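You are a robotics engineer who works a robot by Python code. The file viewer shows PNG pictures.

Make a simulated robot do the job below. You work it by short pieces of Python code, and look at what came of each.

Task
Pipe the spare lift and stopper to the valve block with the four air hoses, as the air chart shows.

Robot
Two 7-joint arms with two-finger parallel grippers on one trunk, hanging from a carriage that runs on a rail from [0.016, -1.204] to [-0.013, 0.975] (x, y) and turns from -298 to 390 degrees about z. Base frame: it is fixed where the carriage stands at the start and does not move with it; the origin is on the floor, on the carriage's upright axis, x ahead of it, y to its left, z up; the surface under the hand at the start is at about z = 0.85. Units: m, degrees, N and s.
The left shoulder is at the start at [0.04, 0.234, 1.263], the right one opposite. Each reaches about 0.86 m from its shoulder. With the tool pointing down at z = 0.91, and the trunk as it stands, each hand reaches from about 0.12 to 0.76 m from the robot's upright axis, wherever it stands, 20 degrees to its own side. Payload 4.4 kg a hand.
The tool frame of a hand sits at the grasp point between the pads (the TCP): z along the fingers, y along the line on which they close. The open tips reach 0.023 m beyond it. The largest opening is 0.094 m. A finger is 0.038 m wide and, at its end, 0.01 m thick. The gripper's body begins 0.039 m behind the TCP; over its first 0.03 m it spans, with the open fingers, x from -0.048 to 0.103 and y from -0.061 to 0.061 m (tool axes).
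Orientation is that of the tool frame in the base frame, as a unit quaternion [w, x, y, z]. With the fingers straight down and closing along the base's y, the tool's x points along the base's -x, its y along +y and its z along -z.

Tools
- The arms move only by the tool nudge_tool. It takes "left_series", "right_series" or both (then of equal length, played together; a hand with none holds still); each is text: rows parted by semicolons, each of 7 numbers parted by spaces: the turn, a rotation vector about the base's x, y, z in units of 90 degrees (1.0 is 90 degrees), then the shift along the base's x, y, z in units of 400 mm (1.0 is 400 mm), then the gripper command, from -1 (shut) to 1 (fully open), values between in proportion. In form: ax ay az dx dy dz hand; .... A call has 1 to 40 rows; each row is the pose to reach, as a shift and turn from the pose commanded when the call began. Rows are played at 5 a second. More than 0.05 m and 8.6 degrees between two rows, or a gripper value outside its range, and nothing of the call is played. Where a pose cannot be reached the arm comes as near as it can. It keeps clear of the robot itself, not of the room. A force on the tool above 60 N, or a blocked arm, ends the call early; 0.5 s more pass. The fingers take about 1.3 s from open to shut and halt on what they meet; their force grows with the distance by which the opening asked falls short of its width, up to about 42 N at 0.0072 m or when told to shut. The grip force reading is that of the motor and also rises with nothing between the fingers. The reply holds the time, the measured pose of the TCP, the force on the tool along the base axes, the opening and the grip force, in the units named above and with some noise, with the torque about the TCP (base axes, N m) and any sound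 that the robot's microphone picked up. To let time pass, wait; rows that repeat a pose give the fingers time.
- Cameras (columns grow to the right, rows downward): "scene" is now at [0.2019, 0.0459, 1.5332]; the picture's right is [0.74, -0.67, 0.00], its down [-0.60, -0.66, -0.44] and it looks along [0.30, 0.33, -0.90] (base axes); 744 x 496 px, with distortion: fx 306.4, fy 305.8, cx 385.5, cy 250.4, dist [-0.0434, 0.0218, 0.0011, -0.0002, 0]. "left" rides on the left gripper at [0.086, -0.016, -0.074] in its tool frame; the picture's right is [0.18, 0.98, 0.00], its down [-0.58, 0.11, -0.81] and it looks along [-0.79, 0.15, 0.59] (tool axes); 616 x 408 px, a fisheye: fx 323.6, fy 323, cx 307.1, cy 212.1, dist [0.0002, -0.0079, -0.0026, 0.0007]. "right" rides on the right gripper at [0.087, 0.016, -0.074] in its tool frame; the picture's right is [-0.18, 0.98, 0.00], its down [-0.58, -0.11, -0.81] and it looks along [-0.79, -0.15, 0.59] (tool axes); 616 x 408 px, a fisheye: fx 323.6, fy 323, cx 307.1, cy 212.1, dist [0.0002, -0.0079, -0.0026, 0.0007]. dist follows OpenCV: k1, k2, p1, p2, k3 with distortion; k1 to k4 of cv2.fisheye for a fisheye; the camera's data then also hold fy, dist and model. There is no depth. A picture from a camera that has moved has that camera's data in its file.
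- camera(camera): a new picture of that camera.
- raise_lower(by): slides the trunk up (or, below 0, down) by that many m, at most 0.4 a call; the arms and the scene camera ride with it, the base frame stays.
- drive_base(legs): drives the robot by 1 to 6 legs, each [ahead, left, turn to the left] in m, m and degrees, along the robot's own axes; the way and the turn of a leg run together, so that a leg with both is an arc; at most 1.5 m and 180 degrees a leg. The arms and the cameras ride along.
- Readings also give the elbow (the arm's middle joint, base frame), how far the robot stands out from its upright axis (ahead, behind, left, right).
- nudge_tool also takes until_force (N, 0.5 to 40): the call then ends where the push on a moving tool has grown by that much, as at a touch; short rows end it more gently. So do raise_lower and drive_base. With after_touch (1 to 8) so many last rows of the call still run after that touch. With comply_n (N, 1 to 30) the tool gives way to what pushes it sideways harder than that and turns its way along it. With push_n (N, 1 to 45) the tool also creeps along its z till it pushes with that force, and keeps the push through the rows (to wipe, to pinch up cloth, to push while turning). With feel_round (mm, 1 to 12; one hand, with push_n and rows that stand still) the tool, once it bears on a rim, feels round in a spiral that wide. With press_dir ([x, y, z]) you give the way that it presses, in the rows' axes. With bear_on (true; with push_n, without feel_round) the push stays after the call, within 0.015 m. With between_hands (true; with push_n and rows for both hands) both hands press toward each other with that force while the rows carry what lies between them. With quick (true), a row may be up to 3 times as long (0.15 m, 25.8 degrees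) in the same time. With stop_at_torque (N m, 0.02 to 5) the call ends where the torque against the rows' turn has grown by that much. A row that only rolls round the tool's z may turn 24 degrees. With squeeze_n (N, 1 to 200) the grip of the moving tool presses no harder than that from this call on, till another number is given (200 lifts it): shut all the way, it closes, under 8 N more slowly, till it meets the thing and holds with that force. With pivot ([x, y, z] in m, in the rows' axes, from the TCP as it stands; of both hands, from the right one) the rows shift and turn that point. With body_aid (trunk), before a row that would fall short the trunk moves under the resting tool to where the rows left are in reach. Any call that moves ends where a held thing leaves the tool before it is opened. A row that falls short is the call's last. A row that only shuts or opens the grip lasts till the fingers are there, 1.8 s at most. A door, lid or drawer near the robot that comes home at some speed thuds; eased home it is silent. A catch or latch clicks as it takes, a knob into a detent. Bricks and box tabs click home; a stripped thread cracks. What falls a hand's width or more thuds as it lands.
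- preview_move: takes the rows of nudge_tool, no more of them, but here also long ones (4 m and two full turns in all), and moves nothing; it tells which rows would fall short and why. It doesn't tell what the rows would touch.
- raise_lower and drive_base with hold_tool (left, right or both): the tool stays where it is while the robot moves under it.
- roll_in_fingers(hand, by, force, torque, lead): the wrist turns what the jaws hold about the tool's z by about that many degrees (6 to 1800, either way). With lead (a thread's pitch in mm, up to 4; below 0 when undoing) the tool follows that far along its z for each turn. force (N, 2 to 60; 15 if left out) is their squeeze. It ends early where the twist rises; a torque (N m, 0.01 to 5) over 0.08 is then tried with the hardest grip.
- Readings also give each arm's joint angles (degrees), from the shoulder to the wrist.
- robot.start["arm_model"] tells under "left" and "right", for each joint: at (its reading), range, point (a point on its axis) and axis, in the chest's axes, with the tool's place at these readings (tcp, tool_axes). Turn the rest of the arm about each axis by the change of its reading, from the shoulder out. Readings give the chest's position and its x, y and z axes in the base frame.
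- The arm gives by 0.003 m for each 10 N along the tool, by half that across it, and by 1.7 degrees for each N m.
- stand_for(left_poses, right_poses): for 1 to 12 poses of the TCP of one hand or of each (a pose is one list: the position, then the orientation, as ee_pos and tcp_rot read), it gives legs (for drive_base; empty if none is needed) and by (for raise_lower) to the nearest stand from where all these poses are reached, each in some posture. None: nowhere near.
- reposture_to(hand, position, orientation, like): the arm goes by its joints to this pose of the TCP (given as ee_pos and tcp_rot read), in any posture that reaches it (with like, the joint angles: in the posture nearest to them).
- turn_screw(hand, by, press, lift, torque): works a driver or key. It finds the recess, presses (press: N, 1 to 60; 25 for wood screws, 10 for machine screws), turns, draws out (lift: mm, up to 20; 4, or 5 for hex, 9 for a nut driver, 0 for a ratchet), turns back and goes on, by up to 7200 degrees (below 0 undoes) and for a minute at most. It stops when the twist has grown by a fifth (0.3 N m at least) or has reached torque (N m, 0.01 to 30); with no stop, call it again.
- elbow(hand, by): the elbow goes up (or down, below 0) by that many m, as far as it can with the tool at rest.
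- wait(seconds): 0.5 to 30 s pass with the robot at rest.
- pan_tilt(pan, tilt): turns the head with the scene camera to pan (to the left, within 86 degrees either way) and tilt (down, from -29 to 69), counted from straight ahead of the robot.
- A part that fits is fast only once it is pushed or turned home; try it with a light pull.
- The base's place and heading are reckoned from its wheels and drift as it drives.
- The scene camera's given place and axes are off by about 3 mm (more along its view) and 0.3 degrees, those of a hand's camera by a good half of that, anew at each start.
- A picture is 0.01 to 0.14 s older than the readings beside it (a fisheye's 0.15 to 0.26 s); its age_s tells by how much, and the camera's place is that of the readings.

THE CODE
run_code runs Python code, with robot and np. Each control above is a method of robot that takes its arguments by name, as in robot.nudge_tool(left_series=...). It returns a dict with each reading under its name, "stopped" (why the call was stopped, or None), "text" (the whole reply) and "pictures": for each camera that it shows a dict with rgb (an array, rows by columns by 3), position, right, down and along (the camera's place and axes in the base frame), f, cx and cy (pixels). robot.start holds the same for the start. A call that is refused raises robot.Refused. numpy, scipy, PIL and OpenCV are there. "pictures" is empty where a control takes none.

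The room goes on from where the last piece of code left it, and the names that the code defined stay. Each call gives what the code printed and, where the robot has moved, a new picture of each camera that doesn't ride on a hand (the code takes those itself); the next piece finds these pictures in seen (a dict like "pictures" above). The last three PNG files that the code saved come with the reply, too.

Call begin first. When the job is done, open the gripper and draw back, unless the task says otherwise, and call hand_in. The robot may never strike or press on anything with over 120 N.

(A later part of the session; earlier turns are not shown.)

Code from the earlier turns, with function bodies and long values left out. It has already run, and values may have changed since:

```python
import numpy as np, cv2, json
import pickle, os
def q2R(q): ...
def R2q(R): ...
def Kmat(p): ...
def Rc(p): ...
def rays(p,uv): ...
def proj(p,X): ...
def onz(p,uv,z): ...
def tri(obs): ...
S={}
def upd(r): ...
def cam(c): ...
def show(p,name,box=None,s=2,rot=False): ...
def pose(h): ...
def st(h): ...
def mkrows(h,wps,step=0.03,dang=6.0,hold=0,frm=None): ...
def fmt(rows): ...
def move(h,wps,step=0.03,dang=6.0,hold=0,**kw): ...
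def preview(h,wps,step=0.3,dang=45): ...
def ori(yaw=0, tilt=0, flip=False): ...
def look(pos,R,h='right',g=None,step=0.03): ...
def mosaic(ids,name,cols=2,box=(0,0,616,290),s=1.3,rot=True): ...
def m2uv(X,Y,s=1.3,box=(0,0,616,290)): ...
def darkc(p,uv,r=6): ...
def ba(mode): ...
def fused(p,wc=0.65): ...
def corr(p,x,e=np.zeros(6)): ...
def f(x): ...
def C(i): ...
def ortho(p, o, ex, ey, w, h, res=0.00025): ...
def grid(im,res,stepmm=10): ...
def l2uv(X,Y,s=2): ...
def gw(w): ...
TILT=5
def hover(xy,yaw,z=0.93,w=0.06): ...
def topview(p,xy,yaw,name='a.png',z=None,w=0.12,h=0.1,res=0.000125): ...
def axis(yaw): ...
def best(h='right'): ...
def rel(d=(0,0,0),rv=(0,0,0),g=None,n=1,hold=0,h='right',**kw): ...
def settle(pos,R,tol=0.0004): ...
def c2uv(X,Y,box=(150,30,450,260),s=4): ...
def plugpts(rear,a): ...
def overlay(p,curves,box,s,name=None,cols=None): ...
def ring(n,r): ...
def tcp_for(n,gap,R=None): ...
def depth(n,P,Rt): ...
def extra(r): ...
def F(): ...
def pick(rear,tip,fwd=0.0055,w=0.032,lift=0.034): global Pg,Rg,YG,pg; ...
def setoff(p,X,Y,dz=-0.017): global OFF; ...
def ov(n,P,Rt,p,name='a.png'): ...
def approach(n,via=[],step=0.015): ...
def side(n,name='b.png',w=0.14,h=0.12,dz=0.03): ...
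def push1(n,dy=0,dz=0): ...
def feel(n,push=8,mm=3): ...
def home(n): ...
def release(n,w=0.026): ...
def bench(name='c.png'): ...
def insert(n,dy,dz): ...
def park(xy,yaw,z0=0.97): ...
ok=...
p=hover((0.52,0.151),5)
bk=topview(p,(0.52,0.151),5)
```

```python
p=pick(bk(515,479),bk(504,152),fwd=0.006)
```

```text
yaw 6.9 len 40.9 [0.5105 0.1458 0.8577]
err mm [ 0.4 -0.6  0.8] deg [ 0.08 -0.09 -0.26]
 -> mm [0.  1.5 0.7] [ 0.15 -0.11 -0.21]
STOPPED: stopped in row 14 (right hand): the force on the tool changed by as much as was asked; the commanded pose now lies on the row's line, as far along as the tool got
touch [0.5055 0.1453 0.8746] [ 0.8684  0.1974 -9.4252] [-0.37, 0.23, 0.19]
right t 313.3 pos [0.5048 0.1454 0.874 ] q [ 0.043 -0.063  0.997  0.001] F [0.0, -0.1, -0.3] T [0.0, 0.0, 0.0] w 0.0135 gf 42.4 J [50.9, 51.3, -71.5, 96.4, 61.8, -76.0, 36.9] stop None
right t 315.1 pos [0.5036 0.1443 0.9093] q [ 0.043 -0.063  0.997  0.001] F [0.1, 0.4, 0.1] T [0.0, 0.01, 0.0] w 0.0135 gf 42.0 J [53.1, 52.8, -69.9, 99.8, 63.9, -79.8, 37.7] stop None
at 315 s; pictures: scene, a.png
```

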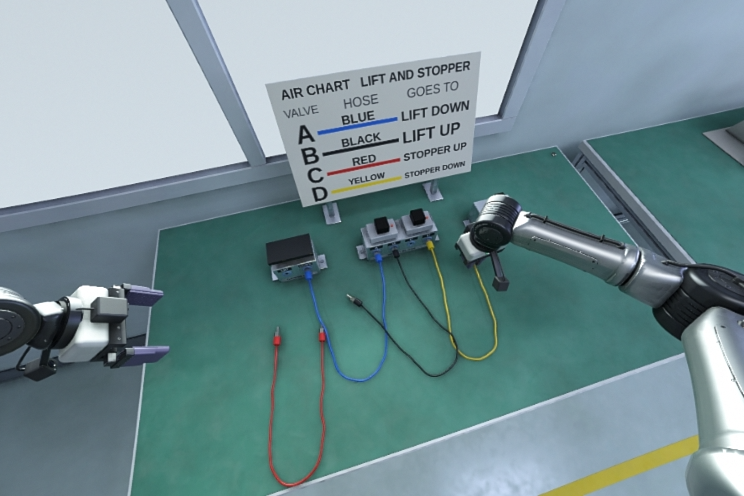

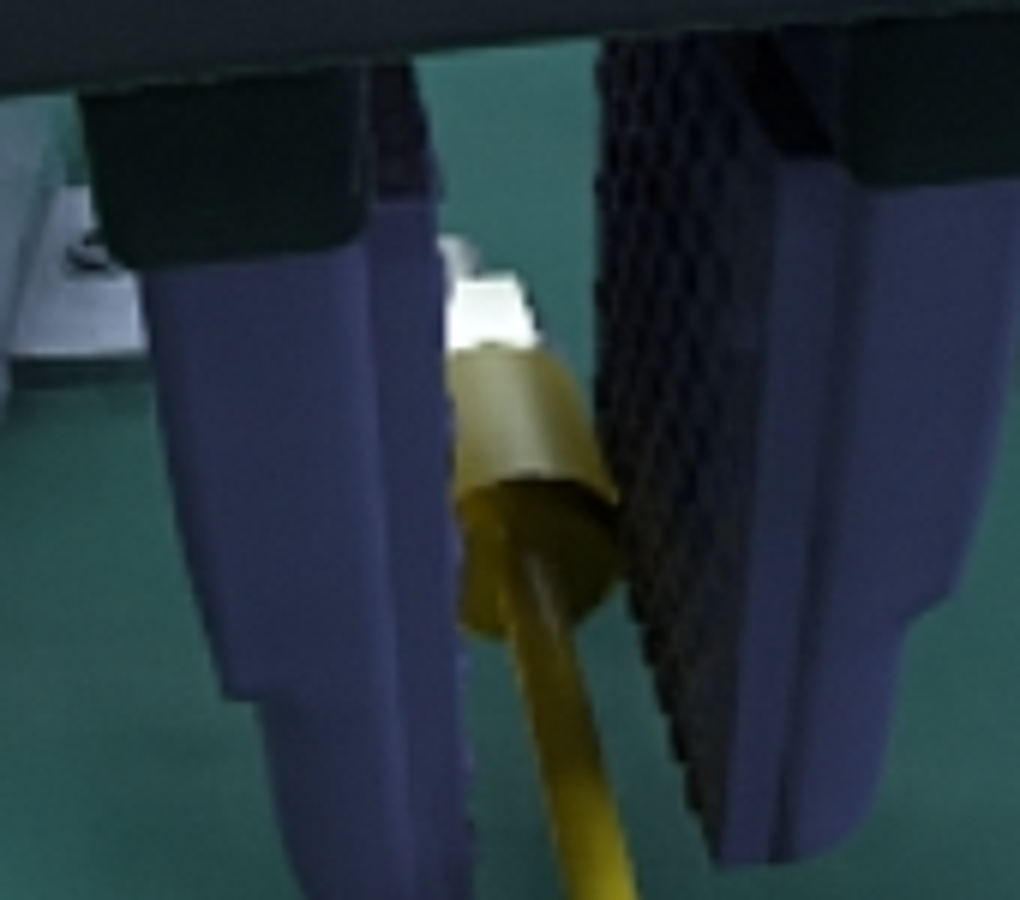

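```python
setoff(p,530,558,-0.0173)
P,Rt,p=approach('SD')
```

```text
rear in hand mm [  7.8778   0.0821 -17.3   ]
err mm [-1.9  0.6 -0.1] deg [-0.15 -0.08 -0.06]
 -> mm [ 1.2 -0.1  0.4] [-0.06  0.34  0.43]
right t 320.8 pos [0.5365 0.0086 0.9087] q [ 0.046 -0.002  0.999  0.001] F [-0.1, 1.5, 0.1] T [-0.02, 0.01, 0.05] w 0.0135 gf 42.0 J [53.3, 58.9, -66.9, 83.6, 70.7, -74.1, 22.9] stop None
[-5.1 -0.3 -0.1]
at 321 s; pictures: scene, a.png
```

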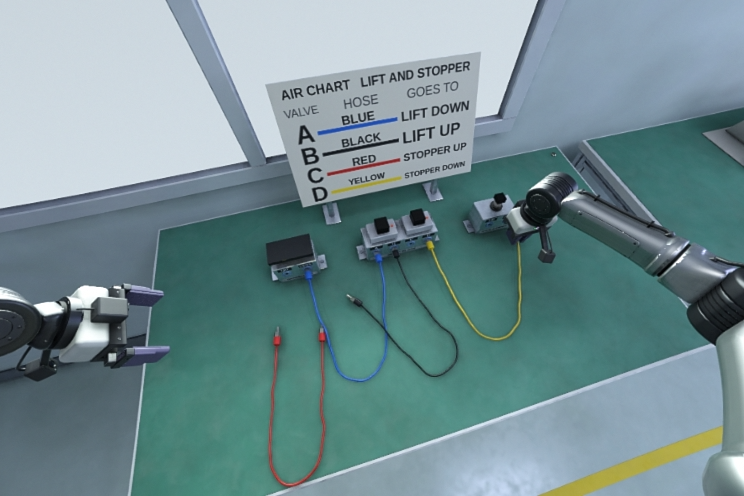

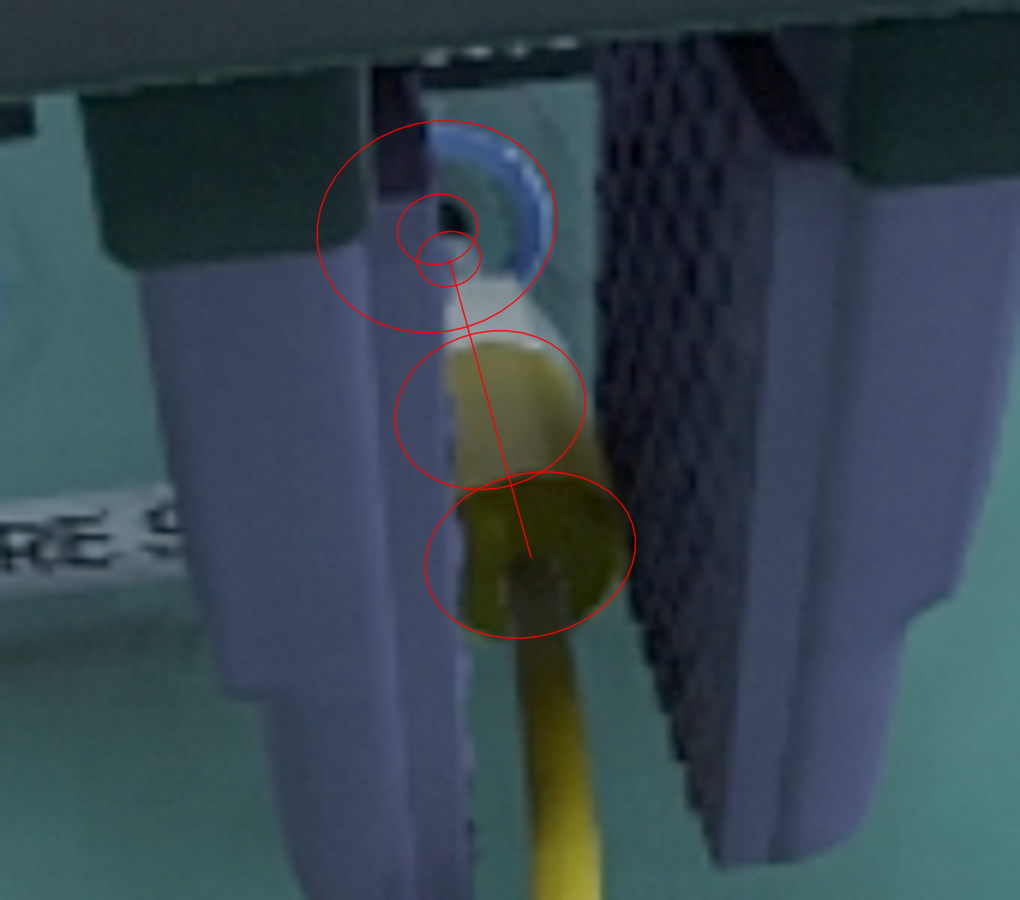

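```python
ok=insert('SD',0.0004,0.0003); print(ok)
if ok:
    os.replace('a.png','b.png'); ok=release('SD'); print(ok)
```

```text
STOPPED: stopped in row 24 (right hand): the force on the tool changed by as much as was asked; the commanded pose now lies on the row's line, as far along as the tool got
right t 326.8 pos [0.5509 0.0078 0.9087] q [ 0.042 -0.004  0.999  0.001] F [-2.4, 0.2, -1.5] T [-0.01, 0.08, 0.0] w 0.0135 gf 41.8 J [54.5, 56.4, -66.7, 79.7, 70.9, -75.3, 20.9] stop stopped in row 24 (right hand): the force on the tool changed by as much as was asked; the commanded pose now lies on the row's line, as far along as the tool got
[ 9.9 -1.3 -0.7] [-1.39, 0.02, -1.45] 
['heard: snap']
right t 332.9 pos [0.5567 0.0094 0.9092] q [ 0.043 -0.009  0.999 -0.002] F [-17.3, 2.0, 4.6] T [0.04, 0.09, 0.05] w 0.0135 gf 41.9 J [55.1, 55.4, -66.5, 78.0, 70.6, -75.3, 19.6] stop None
[14.6 -0.  -0.2] [-18.82, 2.22, 5.26]
True
[14.8 -0.2 -0.3] [-8.32, 0.94, 0.39] []
[14.7  0.5  0. ] [2.52, -0.18, -3.99] []
[15.2  0.6  0.5] [5.15, -1.38, -5.04] []
neutral [-1.43 -0.02 -1.92]
right t 340.5 pos [0.557  0.0087 0.9101] q [ 0.049 -0.009  0.999 -0.002] F [-0.6, 0.6, 0.3] T [-0.03, 0.0, 0.0] w 0.0265 gf 0.0 J [54.6, 55.9, -66.3, 78.9, 70.2, -74.9, 20.1] stop None
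[]
True
at 344 s; pictures: scene, b.png, a.png
```

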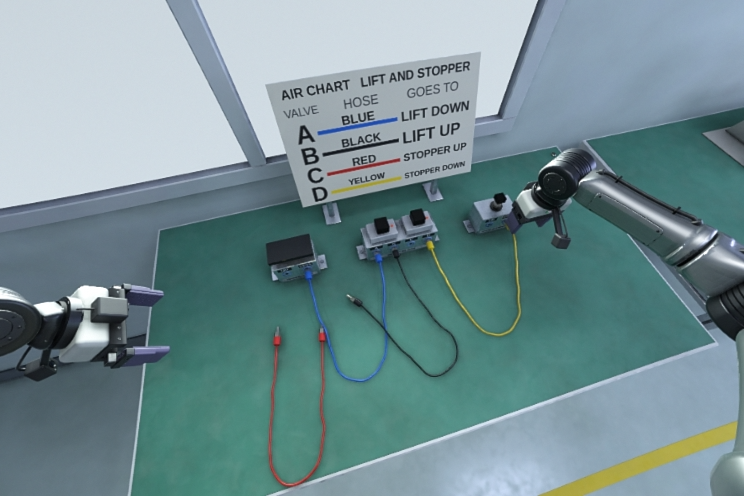

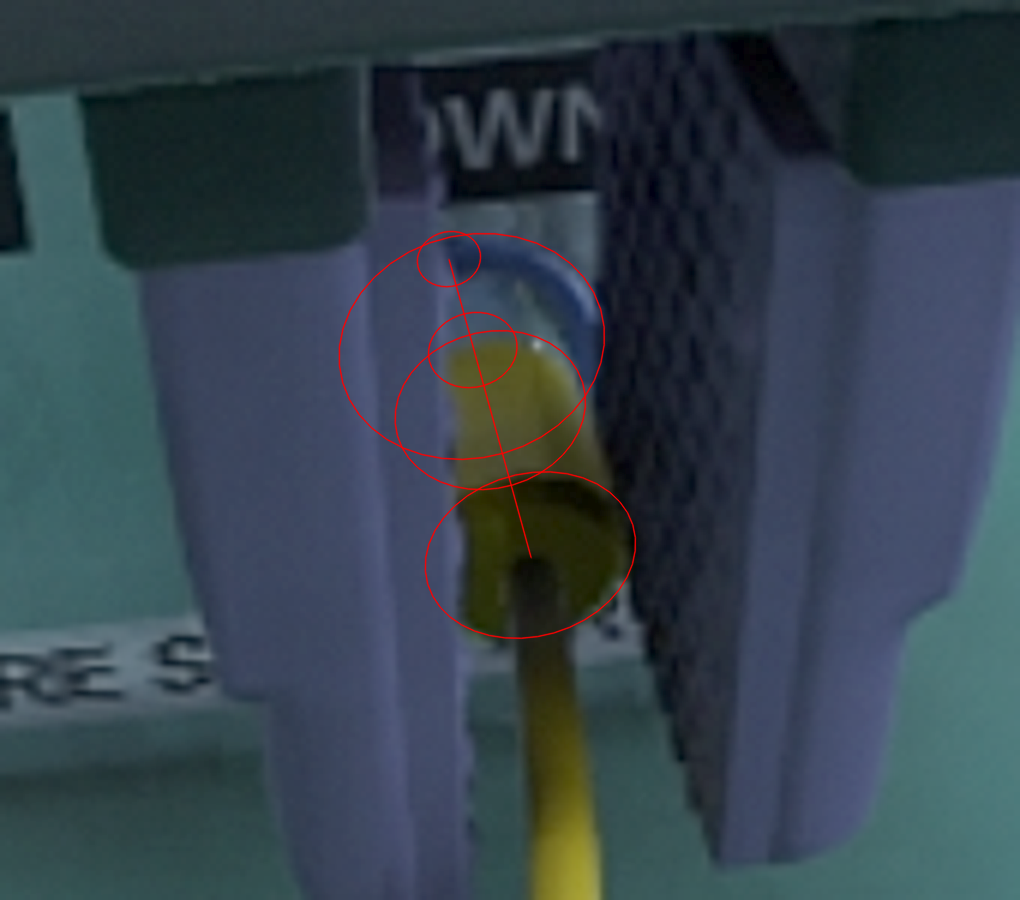

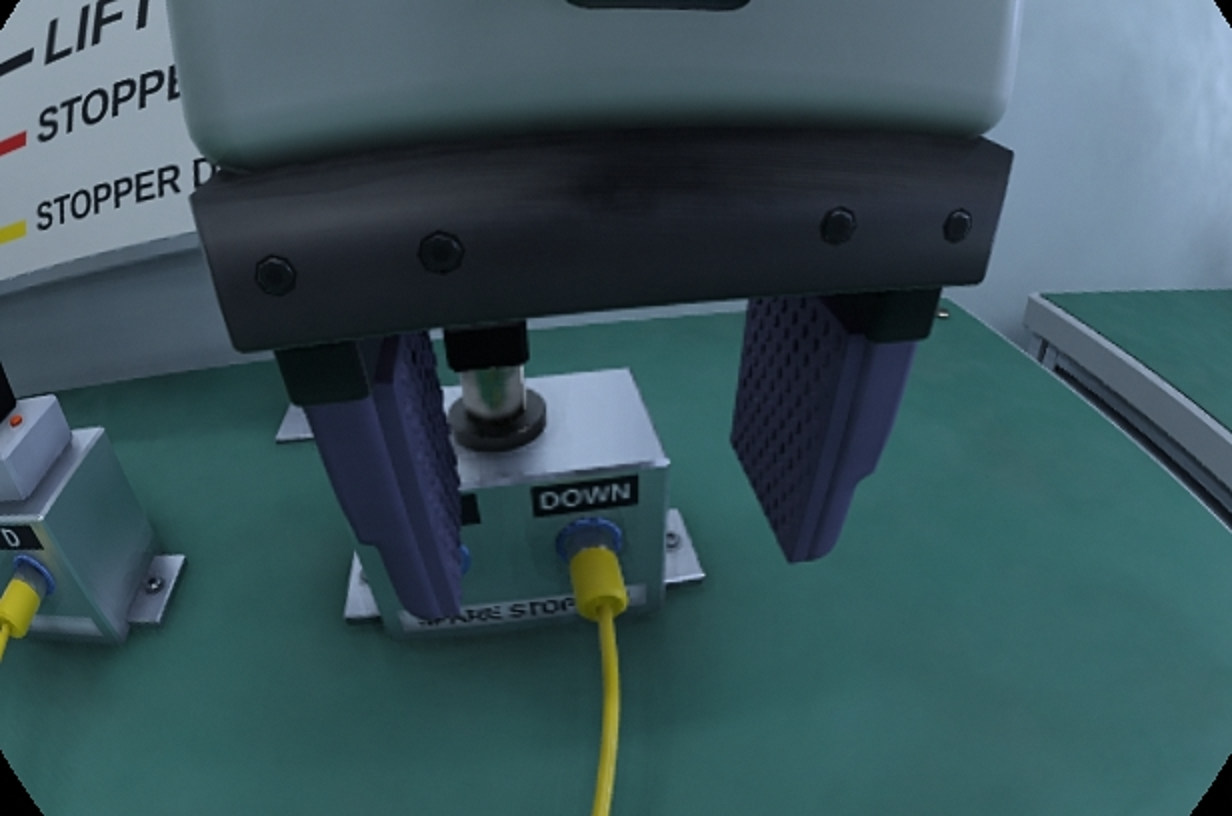

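```python
move('right',[((0.50,0.1,1.0),None),((0.42,0.5,0.99),ori(-5,TILT))])
p=hover((0.41,0.528),-5,z=0.95,w=0.094); show(p,'b.png',None,2,rot=True)
bk=topview(p,(0.41,0.528),-5,w=0.2,h=0.16,res=0.0002)
```

```text
right t 349.6 pos [0.4099 0.5271 0.9497] q [ 0.044  0.042  0.998 -0.002] F [-0.5, 0.5, 1.0] T [-0.02, -0.01, -0.02] w 0.094 gf 0.1 J [62.3, 7.2, -84.3, 99.9, 58.0, -96.5, 94.3] stop None
at 350 s; pictures: scene, b.png, a.png
```

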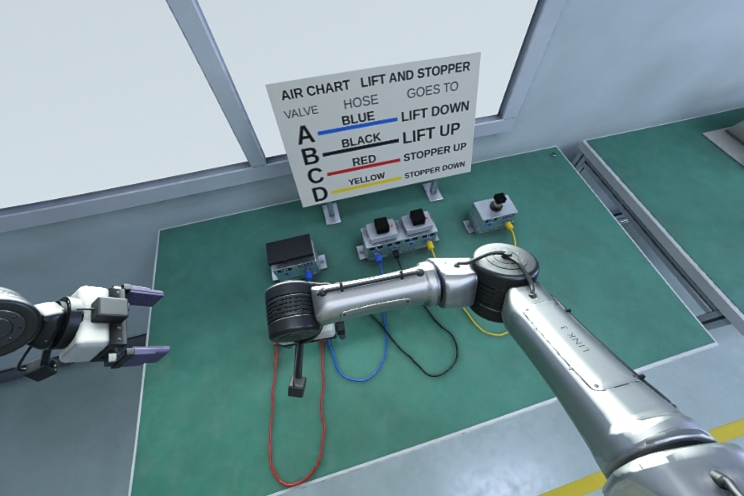

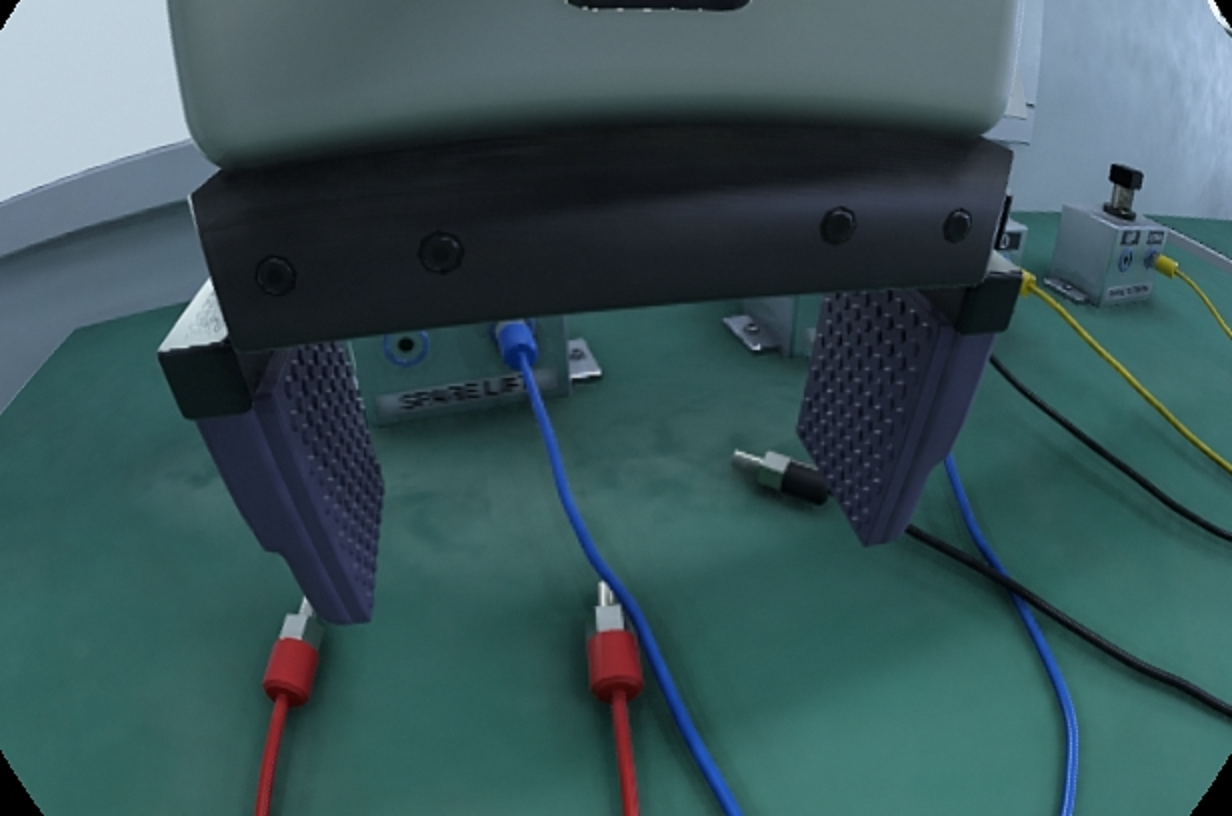

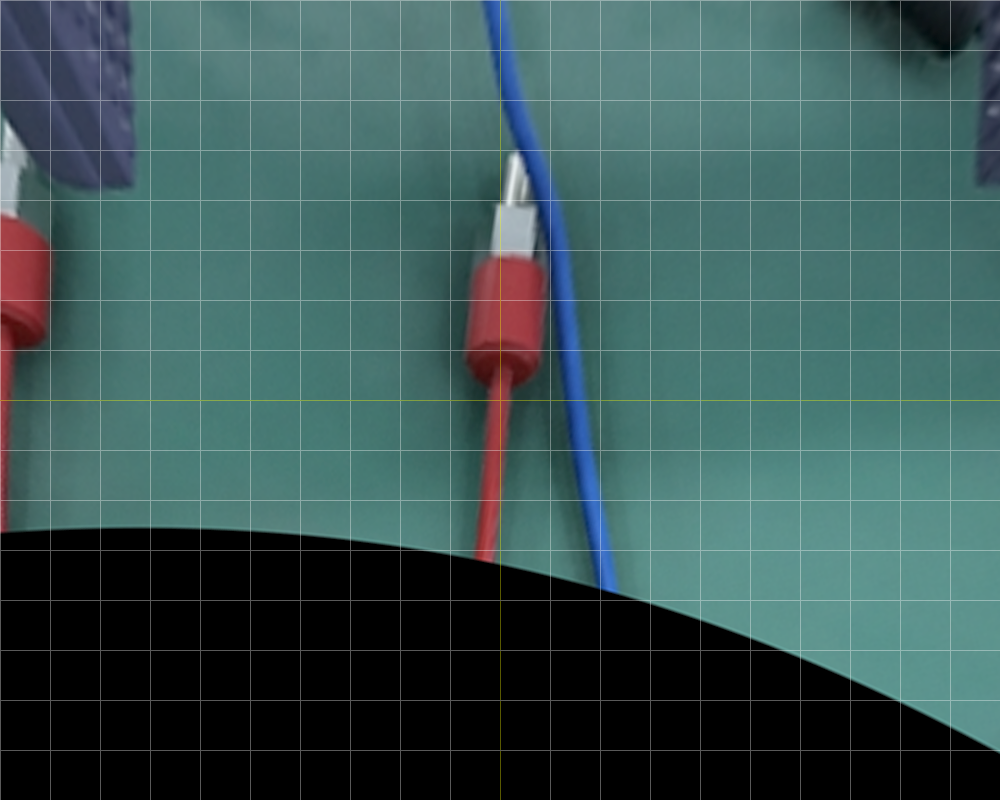

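```python
move('right',[((0.365,0.562,0.93),ori(0,0),gw(0.07))],hold=2)
move('right',[((0.365,0.562,0.895),ori(0,0))],step=0.01,hold=1)
P,Rt,p=settle((0.365,0.562,0.895),ori(0,0),tol=0.001)
r=rel((0,0,-0.019),n=10,until_force=2); P,Rt,p=best(); print(P,S['right_mean force']); show(p,'a.png',None,2,rot=True)
```

```text
err mm [-1.2  0.3 -0.3] deg [-0.16  0.06 -0.14]
 -> mm [-0.3 -0.3  0.3] [-0.14  0.08 -0.13]
[0.3669 0.5619 0.8761] [0.02, -0.29, -0.19]
at 356 s; pictures: scene, a.png
```

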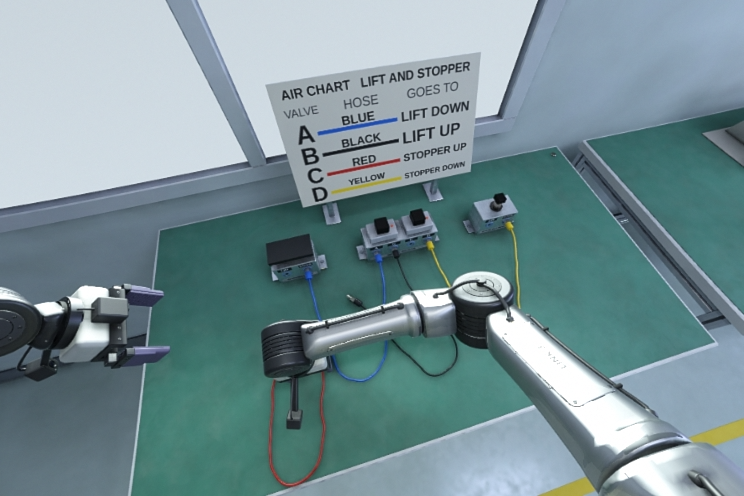

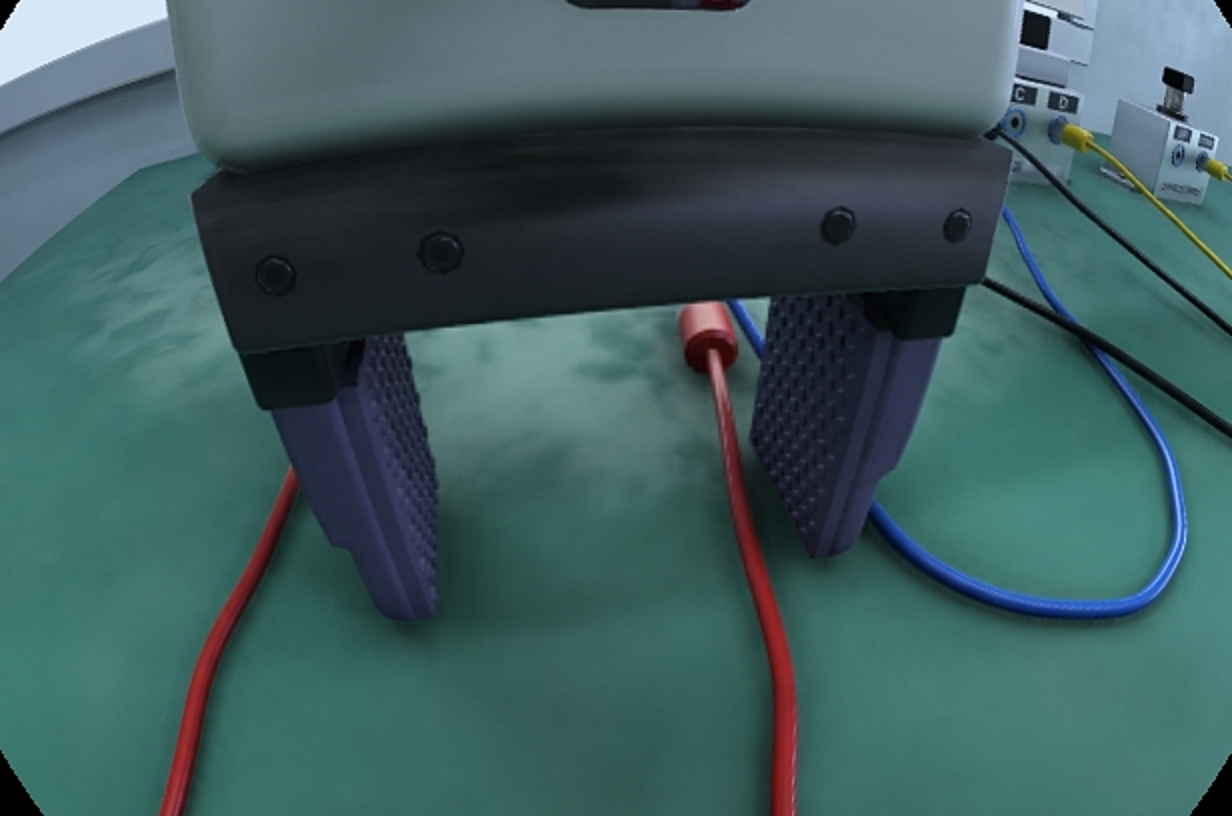

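```python
rel((0,0,-0.002),hold=1)
P,Rt=pose('right')
move('right',[(P+np.array([0.005,-0.025,0]),None),(P+np.array([0.03,-0.048,0]),None)],step=0.004,hold=1,until_force=5); st('right')
P,Rt=pose('right')
move('right',[(P+np.array([0,0.006,0]),None),(P+np.array([0,0.006,0.05]),None)],step=0.008)
p=hover((0.425,0.528),-8,z=0.93,w=0.06); show(p,'b.png',None,2,rot=True)
bk=topview(p,(0.425,0.528),-8)
```

```text
right t 360.7 pos [0.396  0.5154 0.8732] q [0.    0.    1.    0.001] F [0.2, -0.1, -0.5] T [0.0, -0.01, -0.01] w 0.0698 gf 0.0 J [57.2, 9.0, -88.9, 95.4, 57.3, -88.7, 86.3] stop None
right t 363.9 pos [0.426  0.5294 0.9299] q [ 0.044  0.07   0.997 -0.004] F [-0.4, 0.1, 0.0] T [0.01, 0.03, 0.04] w 0.06 gf 0.1 J [61.8, 6.5, -85.6, 95.3, 57.0, -93.9, 94.8] stop None
at 364 s; pictures: scene, b.png, a.png
```

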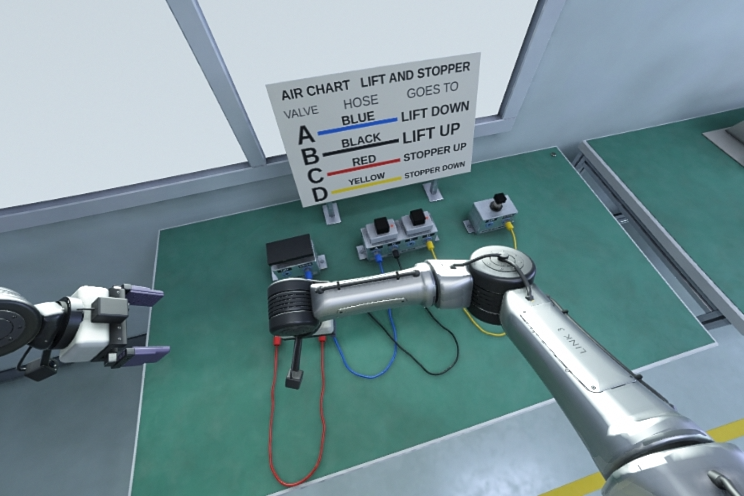

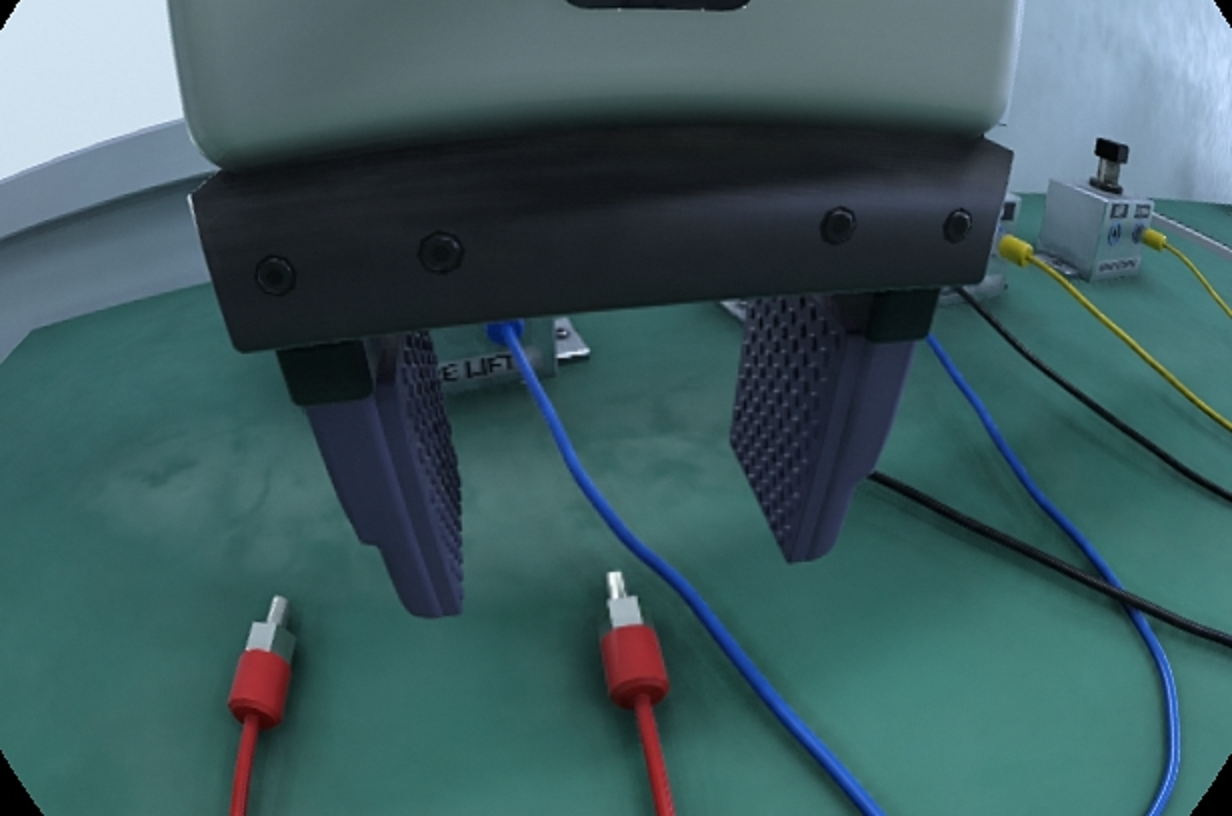

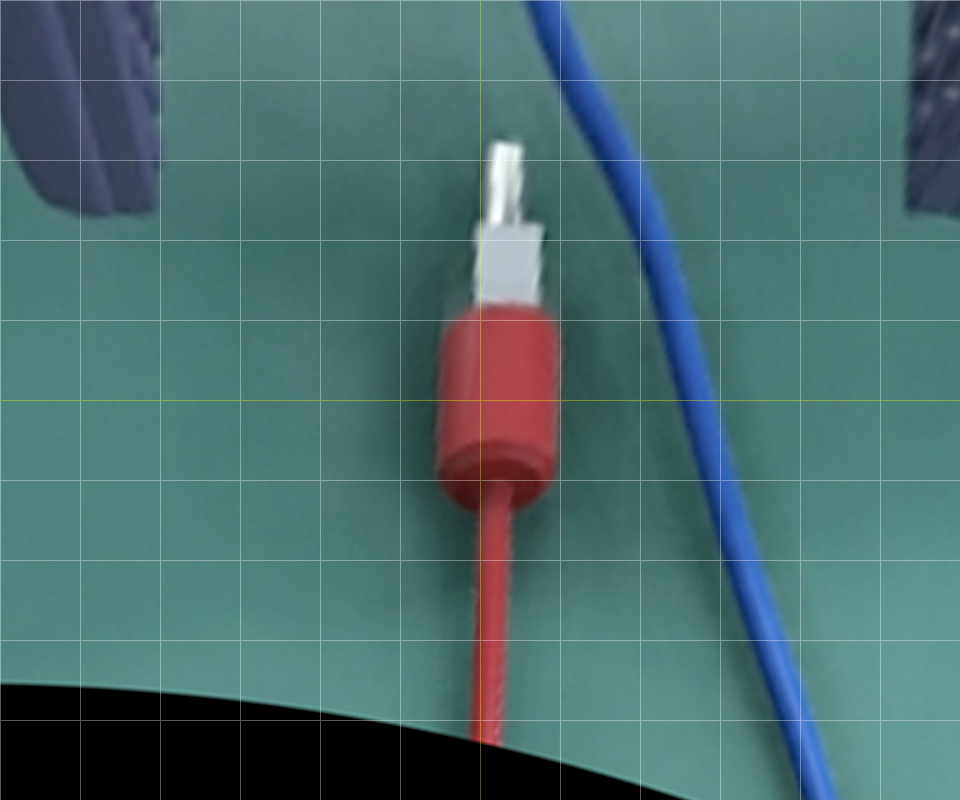

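```python
o=axis(-9.5+90)*0.001
p=pick(bk(496,482)+o,bk(505,157)+o,fwd=0.0055,w=0.023)
```

```text
yaw -9.6 len 40.6 [0.4147 0.5284 0.8577]
err mm [-0.9  0.1 -1. ] deg [0.12 0.15 0.01]
 -> mm [-1.1 -0.6  0.2] [0.18 0.12 0.04]
STOPPED: stopped in row 14 (right hand): the force on the tool changed by as much as was asked; the commanded pose now lies on the row's line, as far along as the tool got
touch [0.4093 0.5285 0.8738] [  0.0208  -0.8898 -10.2066] [0.35, -0.46, -0.26]
right t 374.4 pos [0.4102 0.5298 0.8762] q [ 0.045  0.084  0.995 -0.005] F [-0.1, 0.1, -0.1] T [-0.01, -0.01, -0.01] w 0.0132 gf 41.8 J [57.4, 6.2, -89.2, 92.7, 52.4, -89.5, 96.4] stop None
right t 376.2 pos [0.4104 0.5298 0.9109] q [ 0.045  0.084  0.995 -0.005] F [0.1, 0.0, 0.4] T [-0.02, 0.03, 0.01] w 0.0132 gf 42.4 J [59.5, 6.5, -86.8, 96.2, 54.8, -93.5, 97.6] stop None
at 376 s; pictures: scene, a.png
```

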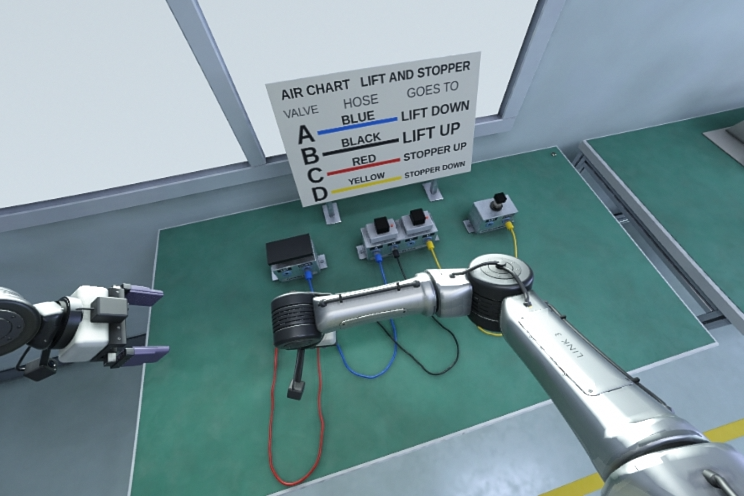

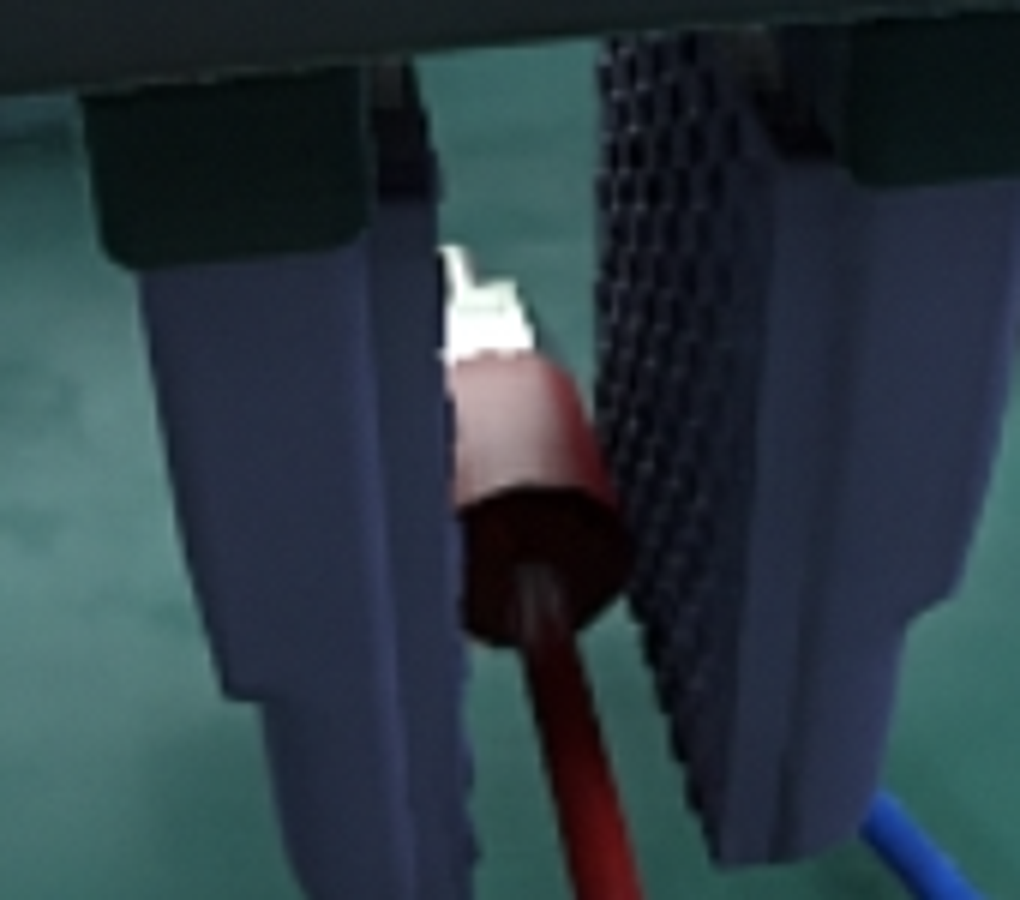

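```python
r=move('right',[((0.40,0.525,0.98),ori(-10,TILT)),((0.42,0.36,1.0),ori(-20,TILT)),((0.44,0.23,0.99),ori(-28,TILT))],step=0.015,hold=1); st('right'); sc=bench()
```

```text
right t 381.9 pos [0.4392 0.2302 0.9884] q [ 0.043  0.239  0.97  -0.007] F [-0.6, 0.1, 0.3] T [-0.02, -0.03, 0.01] w 0.0132 gf 42.1 J [63.2, 50.7, -76.5, 119.7, 66.8, -91.6, 94.5] stop None
at 382 s; pictures: scene, c.png
```

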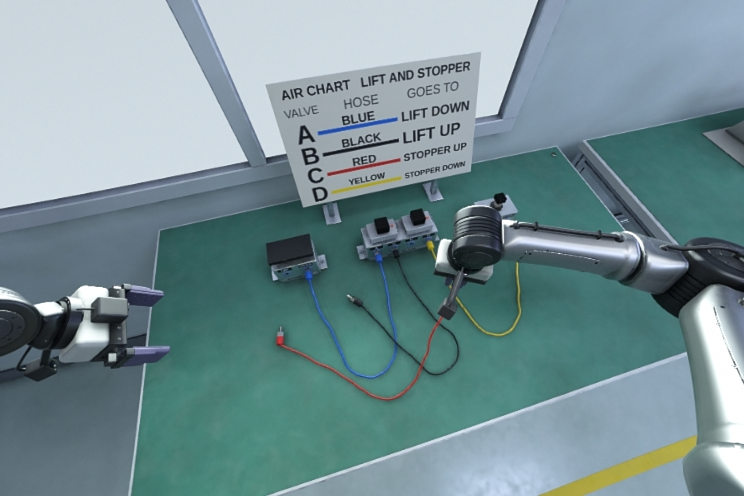

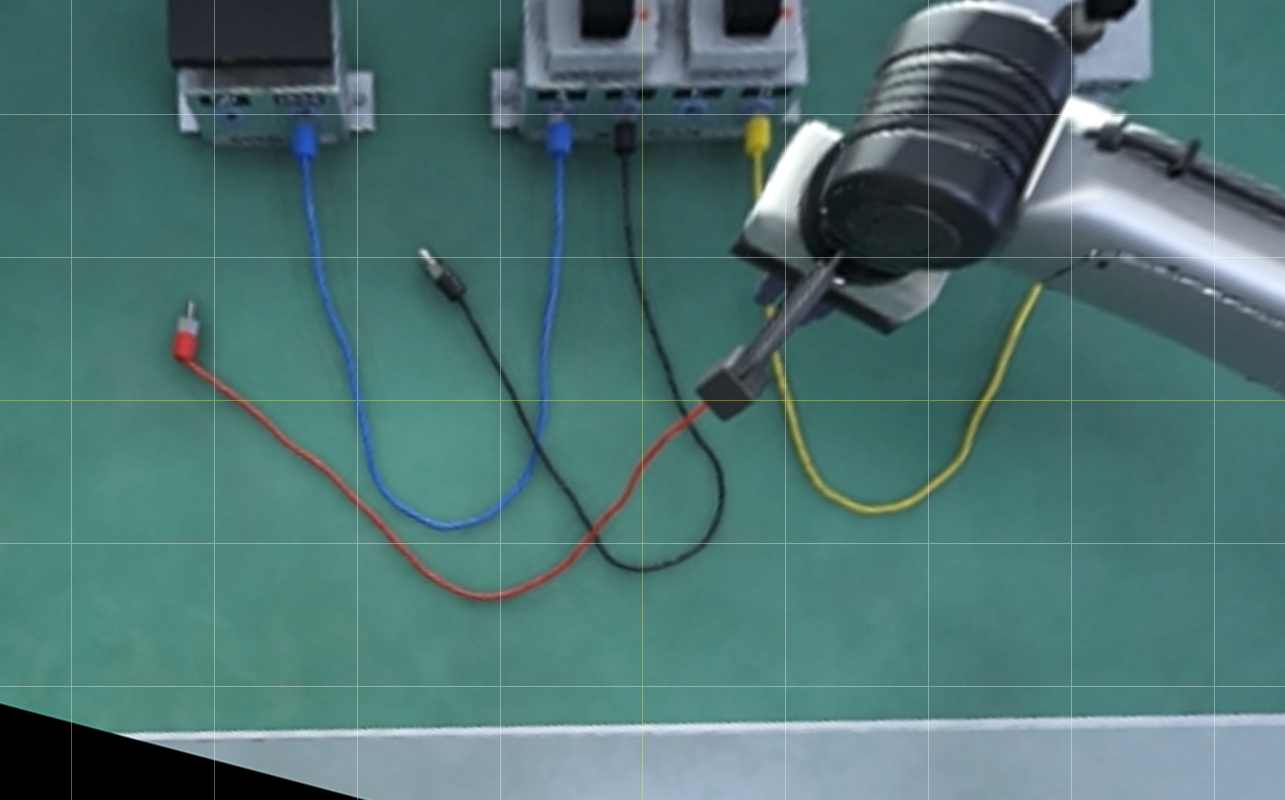

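```python
ok=park((0.438,0.152),-35,z0=0.96)
if ok:
    move('right',[((0.45,0.1,1.05),ori(0,TILT)),((0.40,-0.15,1.1),None)]); upd(robot.wait(seconds=0.5)); sc=bench()
```

```text
right t 384.9 pos [0.4366 0.1503 0.8891] q [ 0.041  0.301  0.953 -0.013] F [0.1, 0.5, -0.7] T [0.0, -0.01, -0.02] w 0.0132 gf 41.6 J [53.5, 57.7, -79.6, 111.1, 59.3, -77.8, 90.6] stop None
STOPPED: stopped in row 17 (right hand): the force on the tool changed by as much as was asked; the commanded pose now lies on the row's line, as far along as the tool got
[0.4381 0.1519 0.8742] [-0.01, 0.28, 0.23]
[]
at 397 s; pictures: scene, b.png, c.png
```

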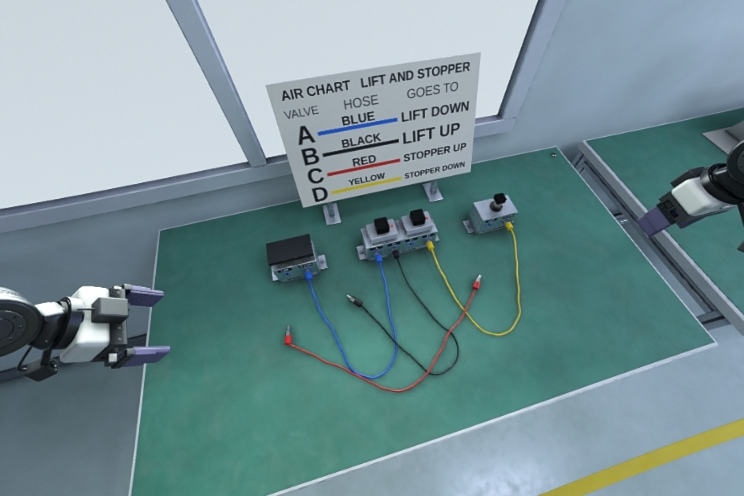

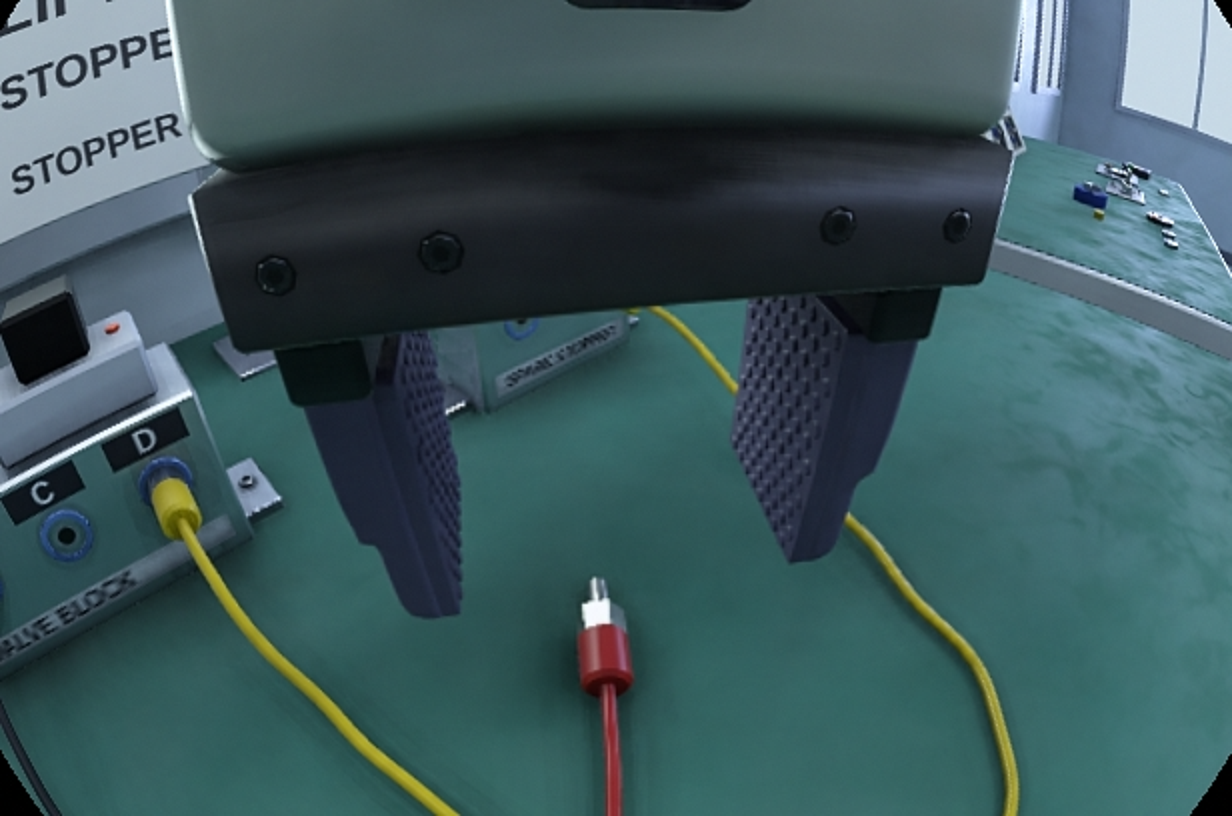

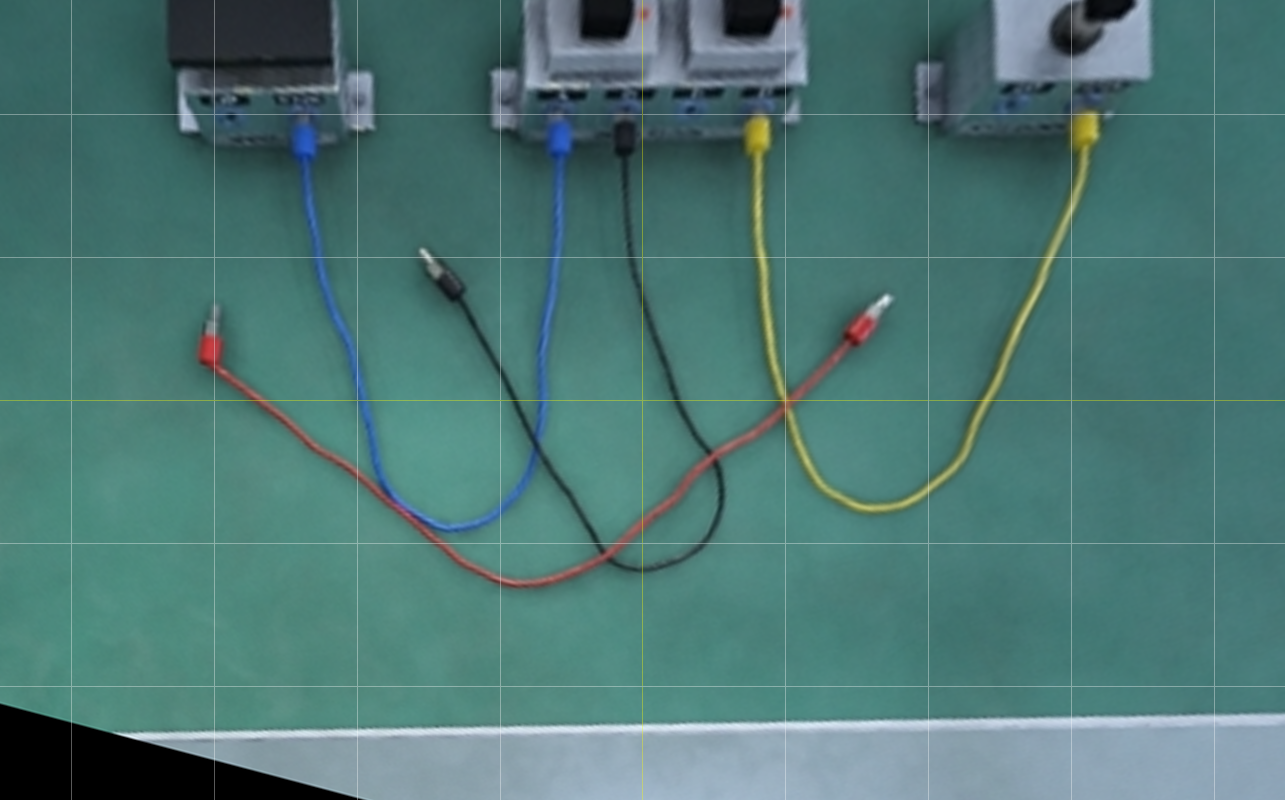

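```python
move('right',[((0.45,0.2,1.03),ori(0,TILT)),((0.44,0.58,0.99),ori(-6,TILT))])
p=hover((0.437,0.601),-6,w=0.07); show(p,'b.png',None,2,rot=True)
bk=topview(p,(0.437,0.601),-6)
```

```text
right t 404.7 pos [0.4374 0.5985 0.9295] q [ 0.044  0.054  0.998 -0.004] F [-0.8, 0.1, 0.0] T [0.04, 0.01, 0.0] w 0.0704 gf 0.2 J [63.7, -4.5, -86.6, 81.4, 58.3, -91.4, 90.9] stop None
at 405 s; pictures: scene, b.png, a.png
```

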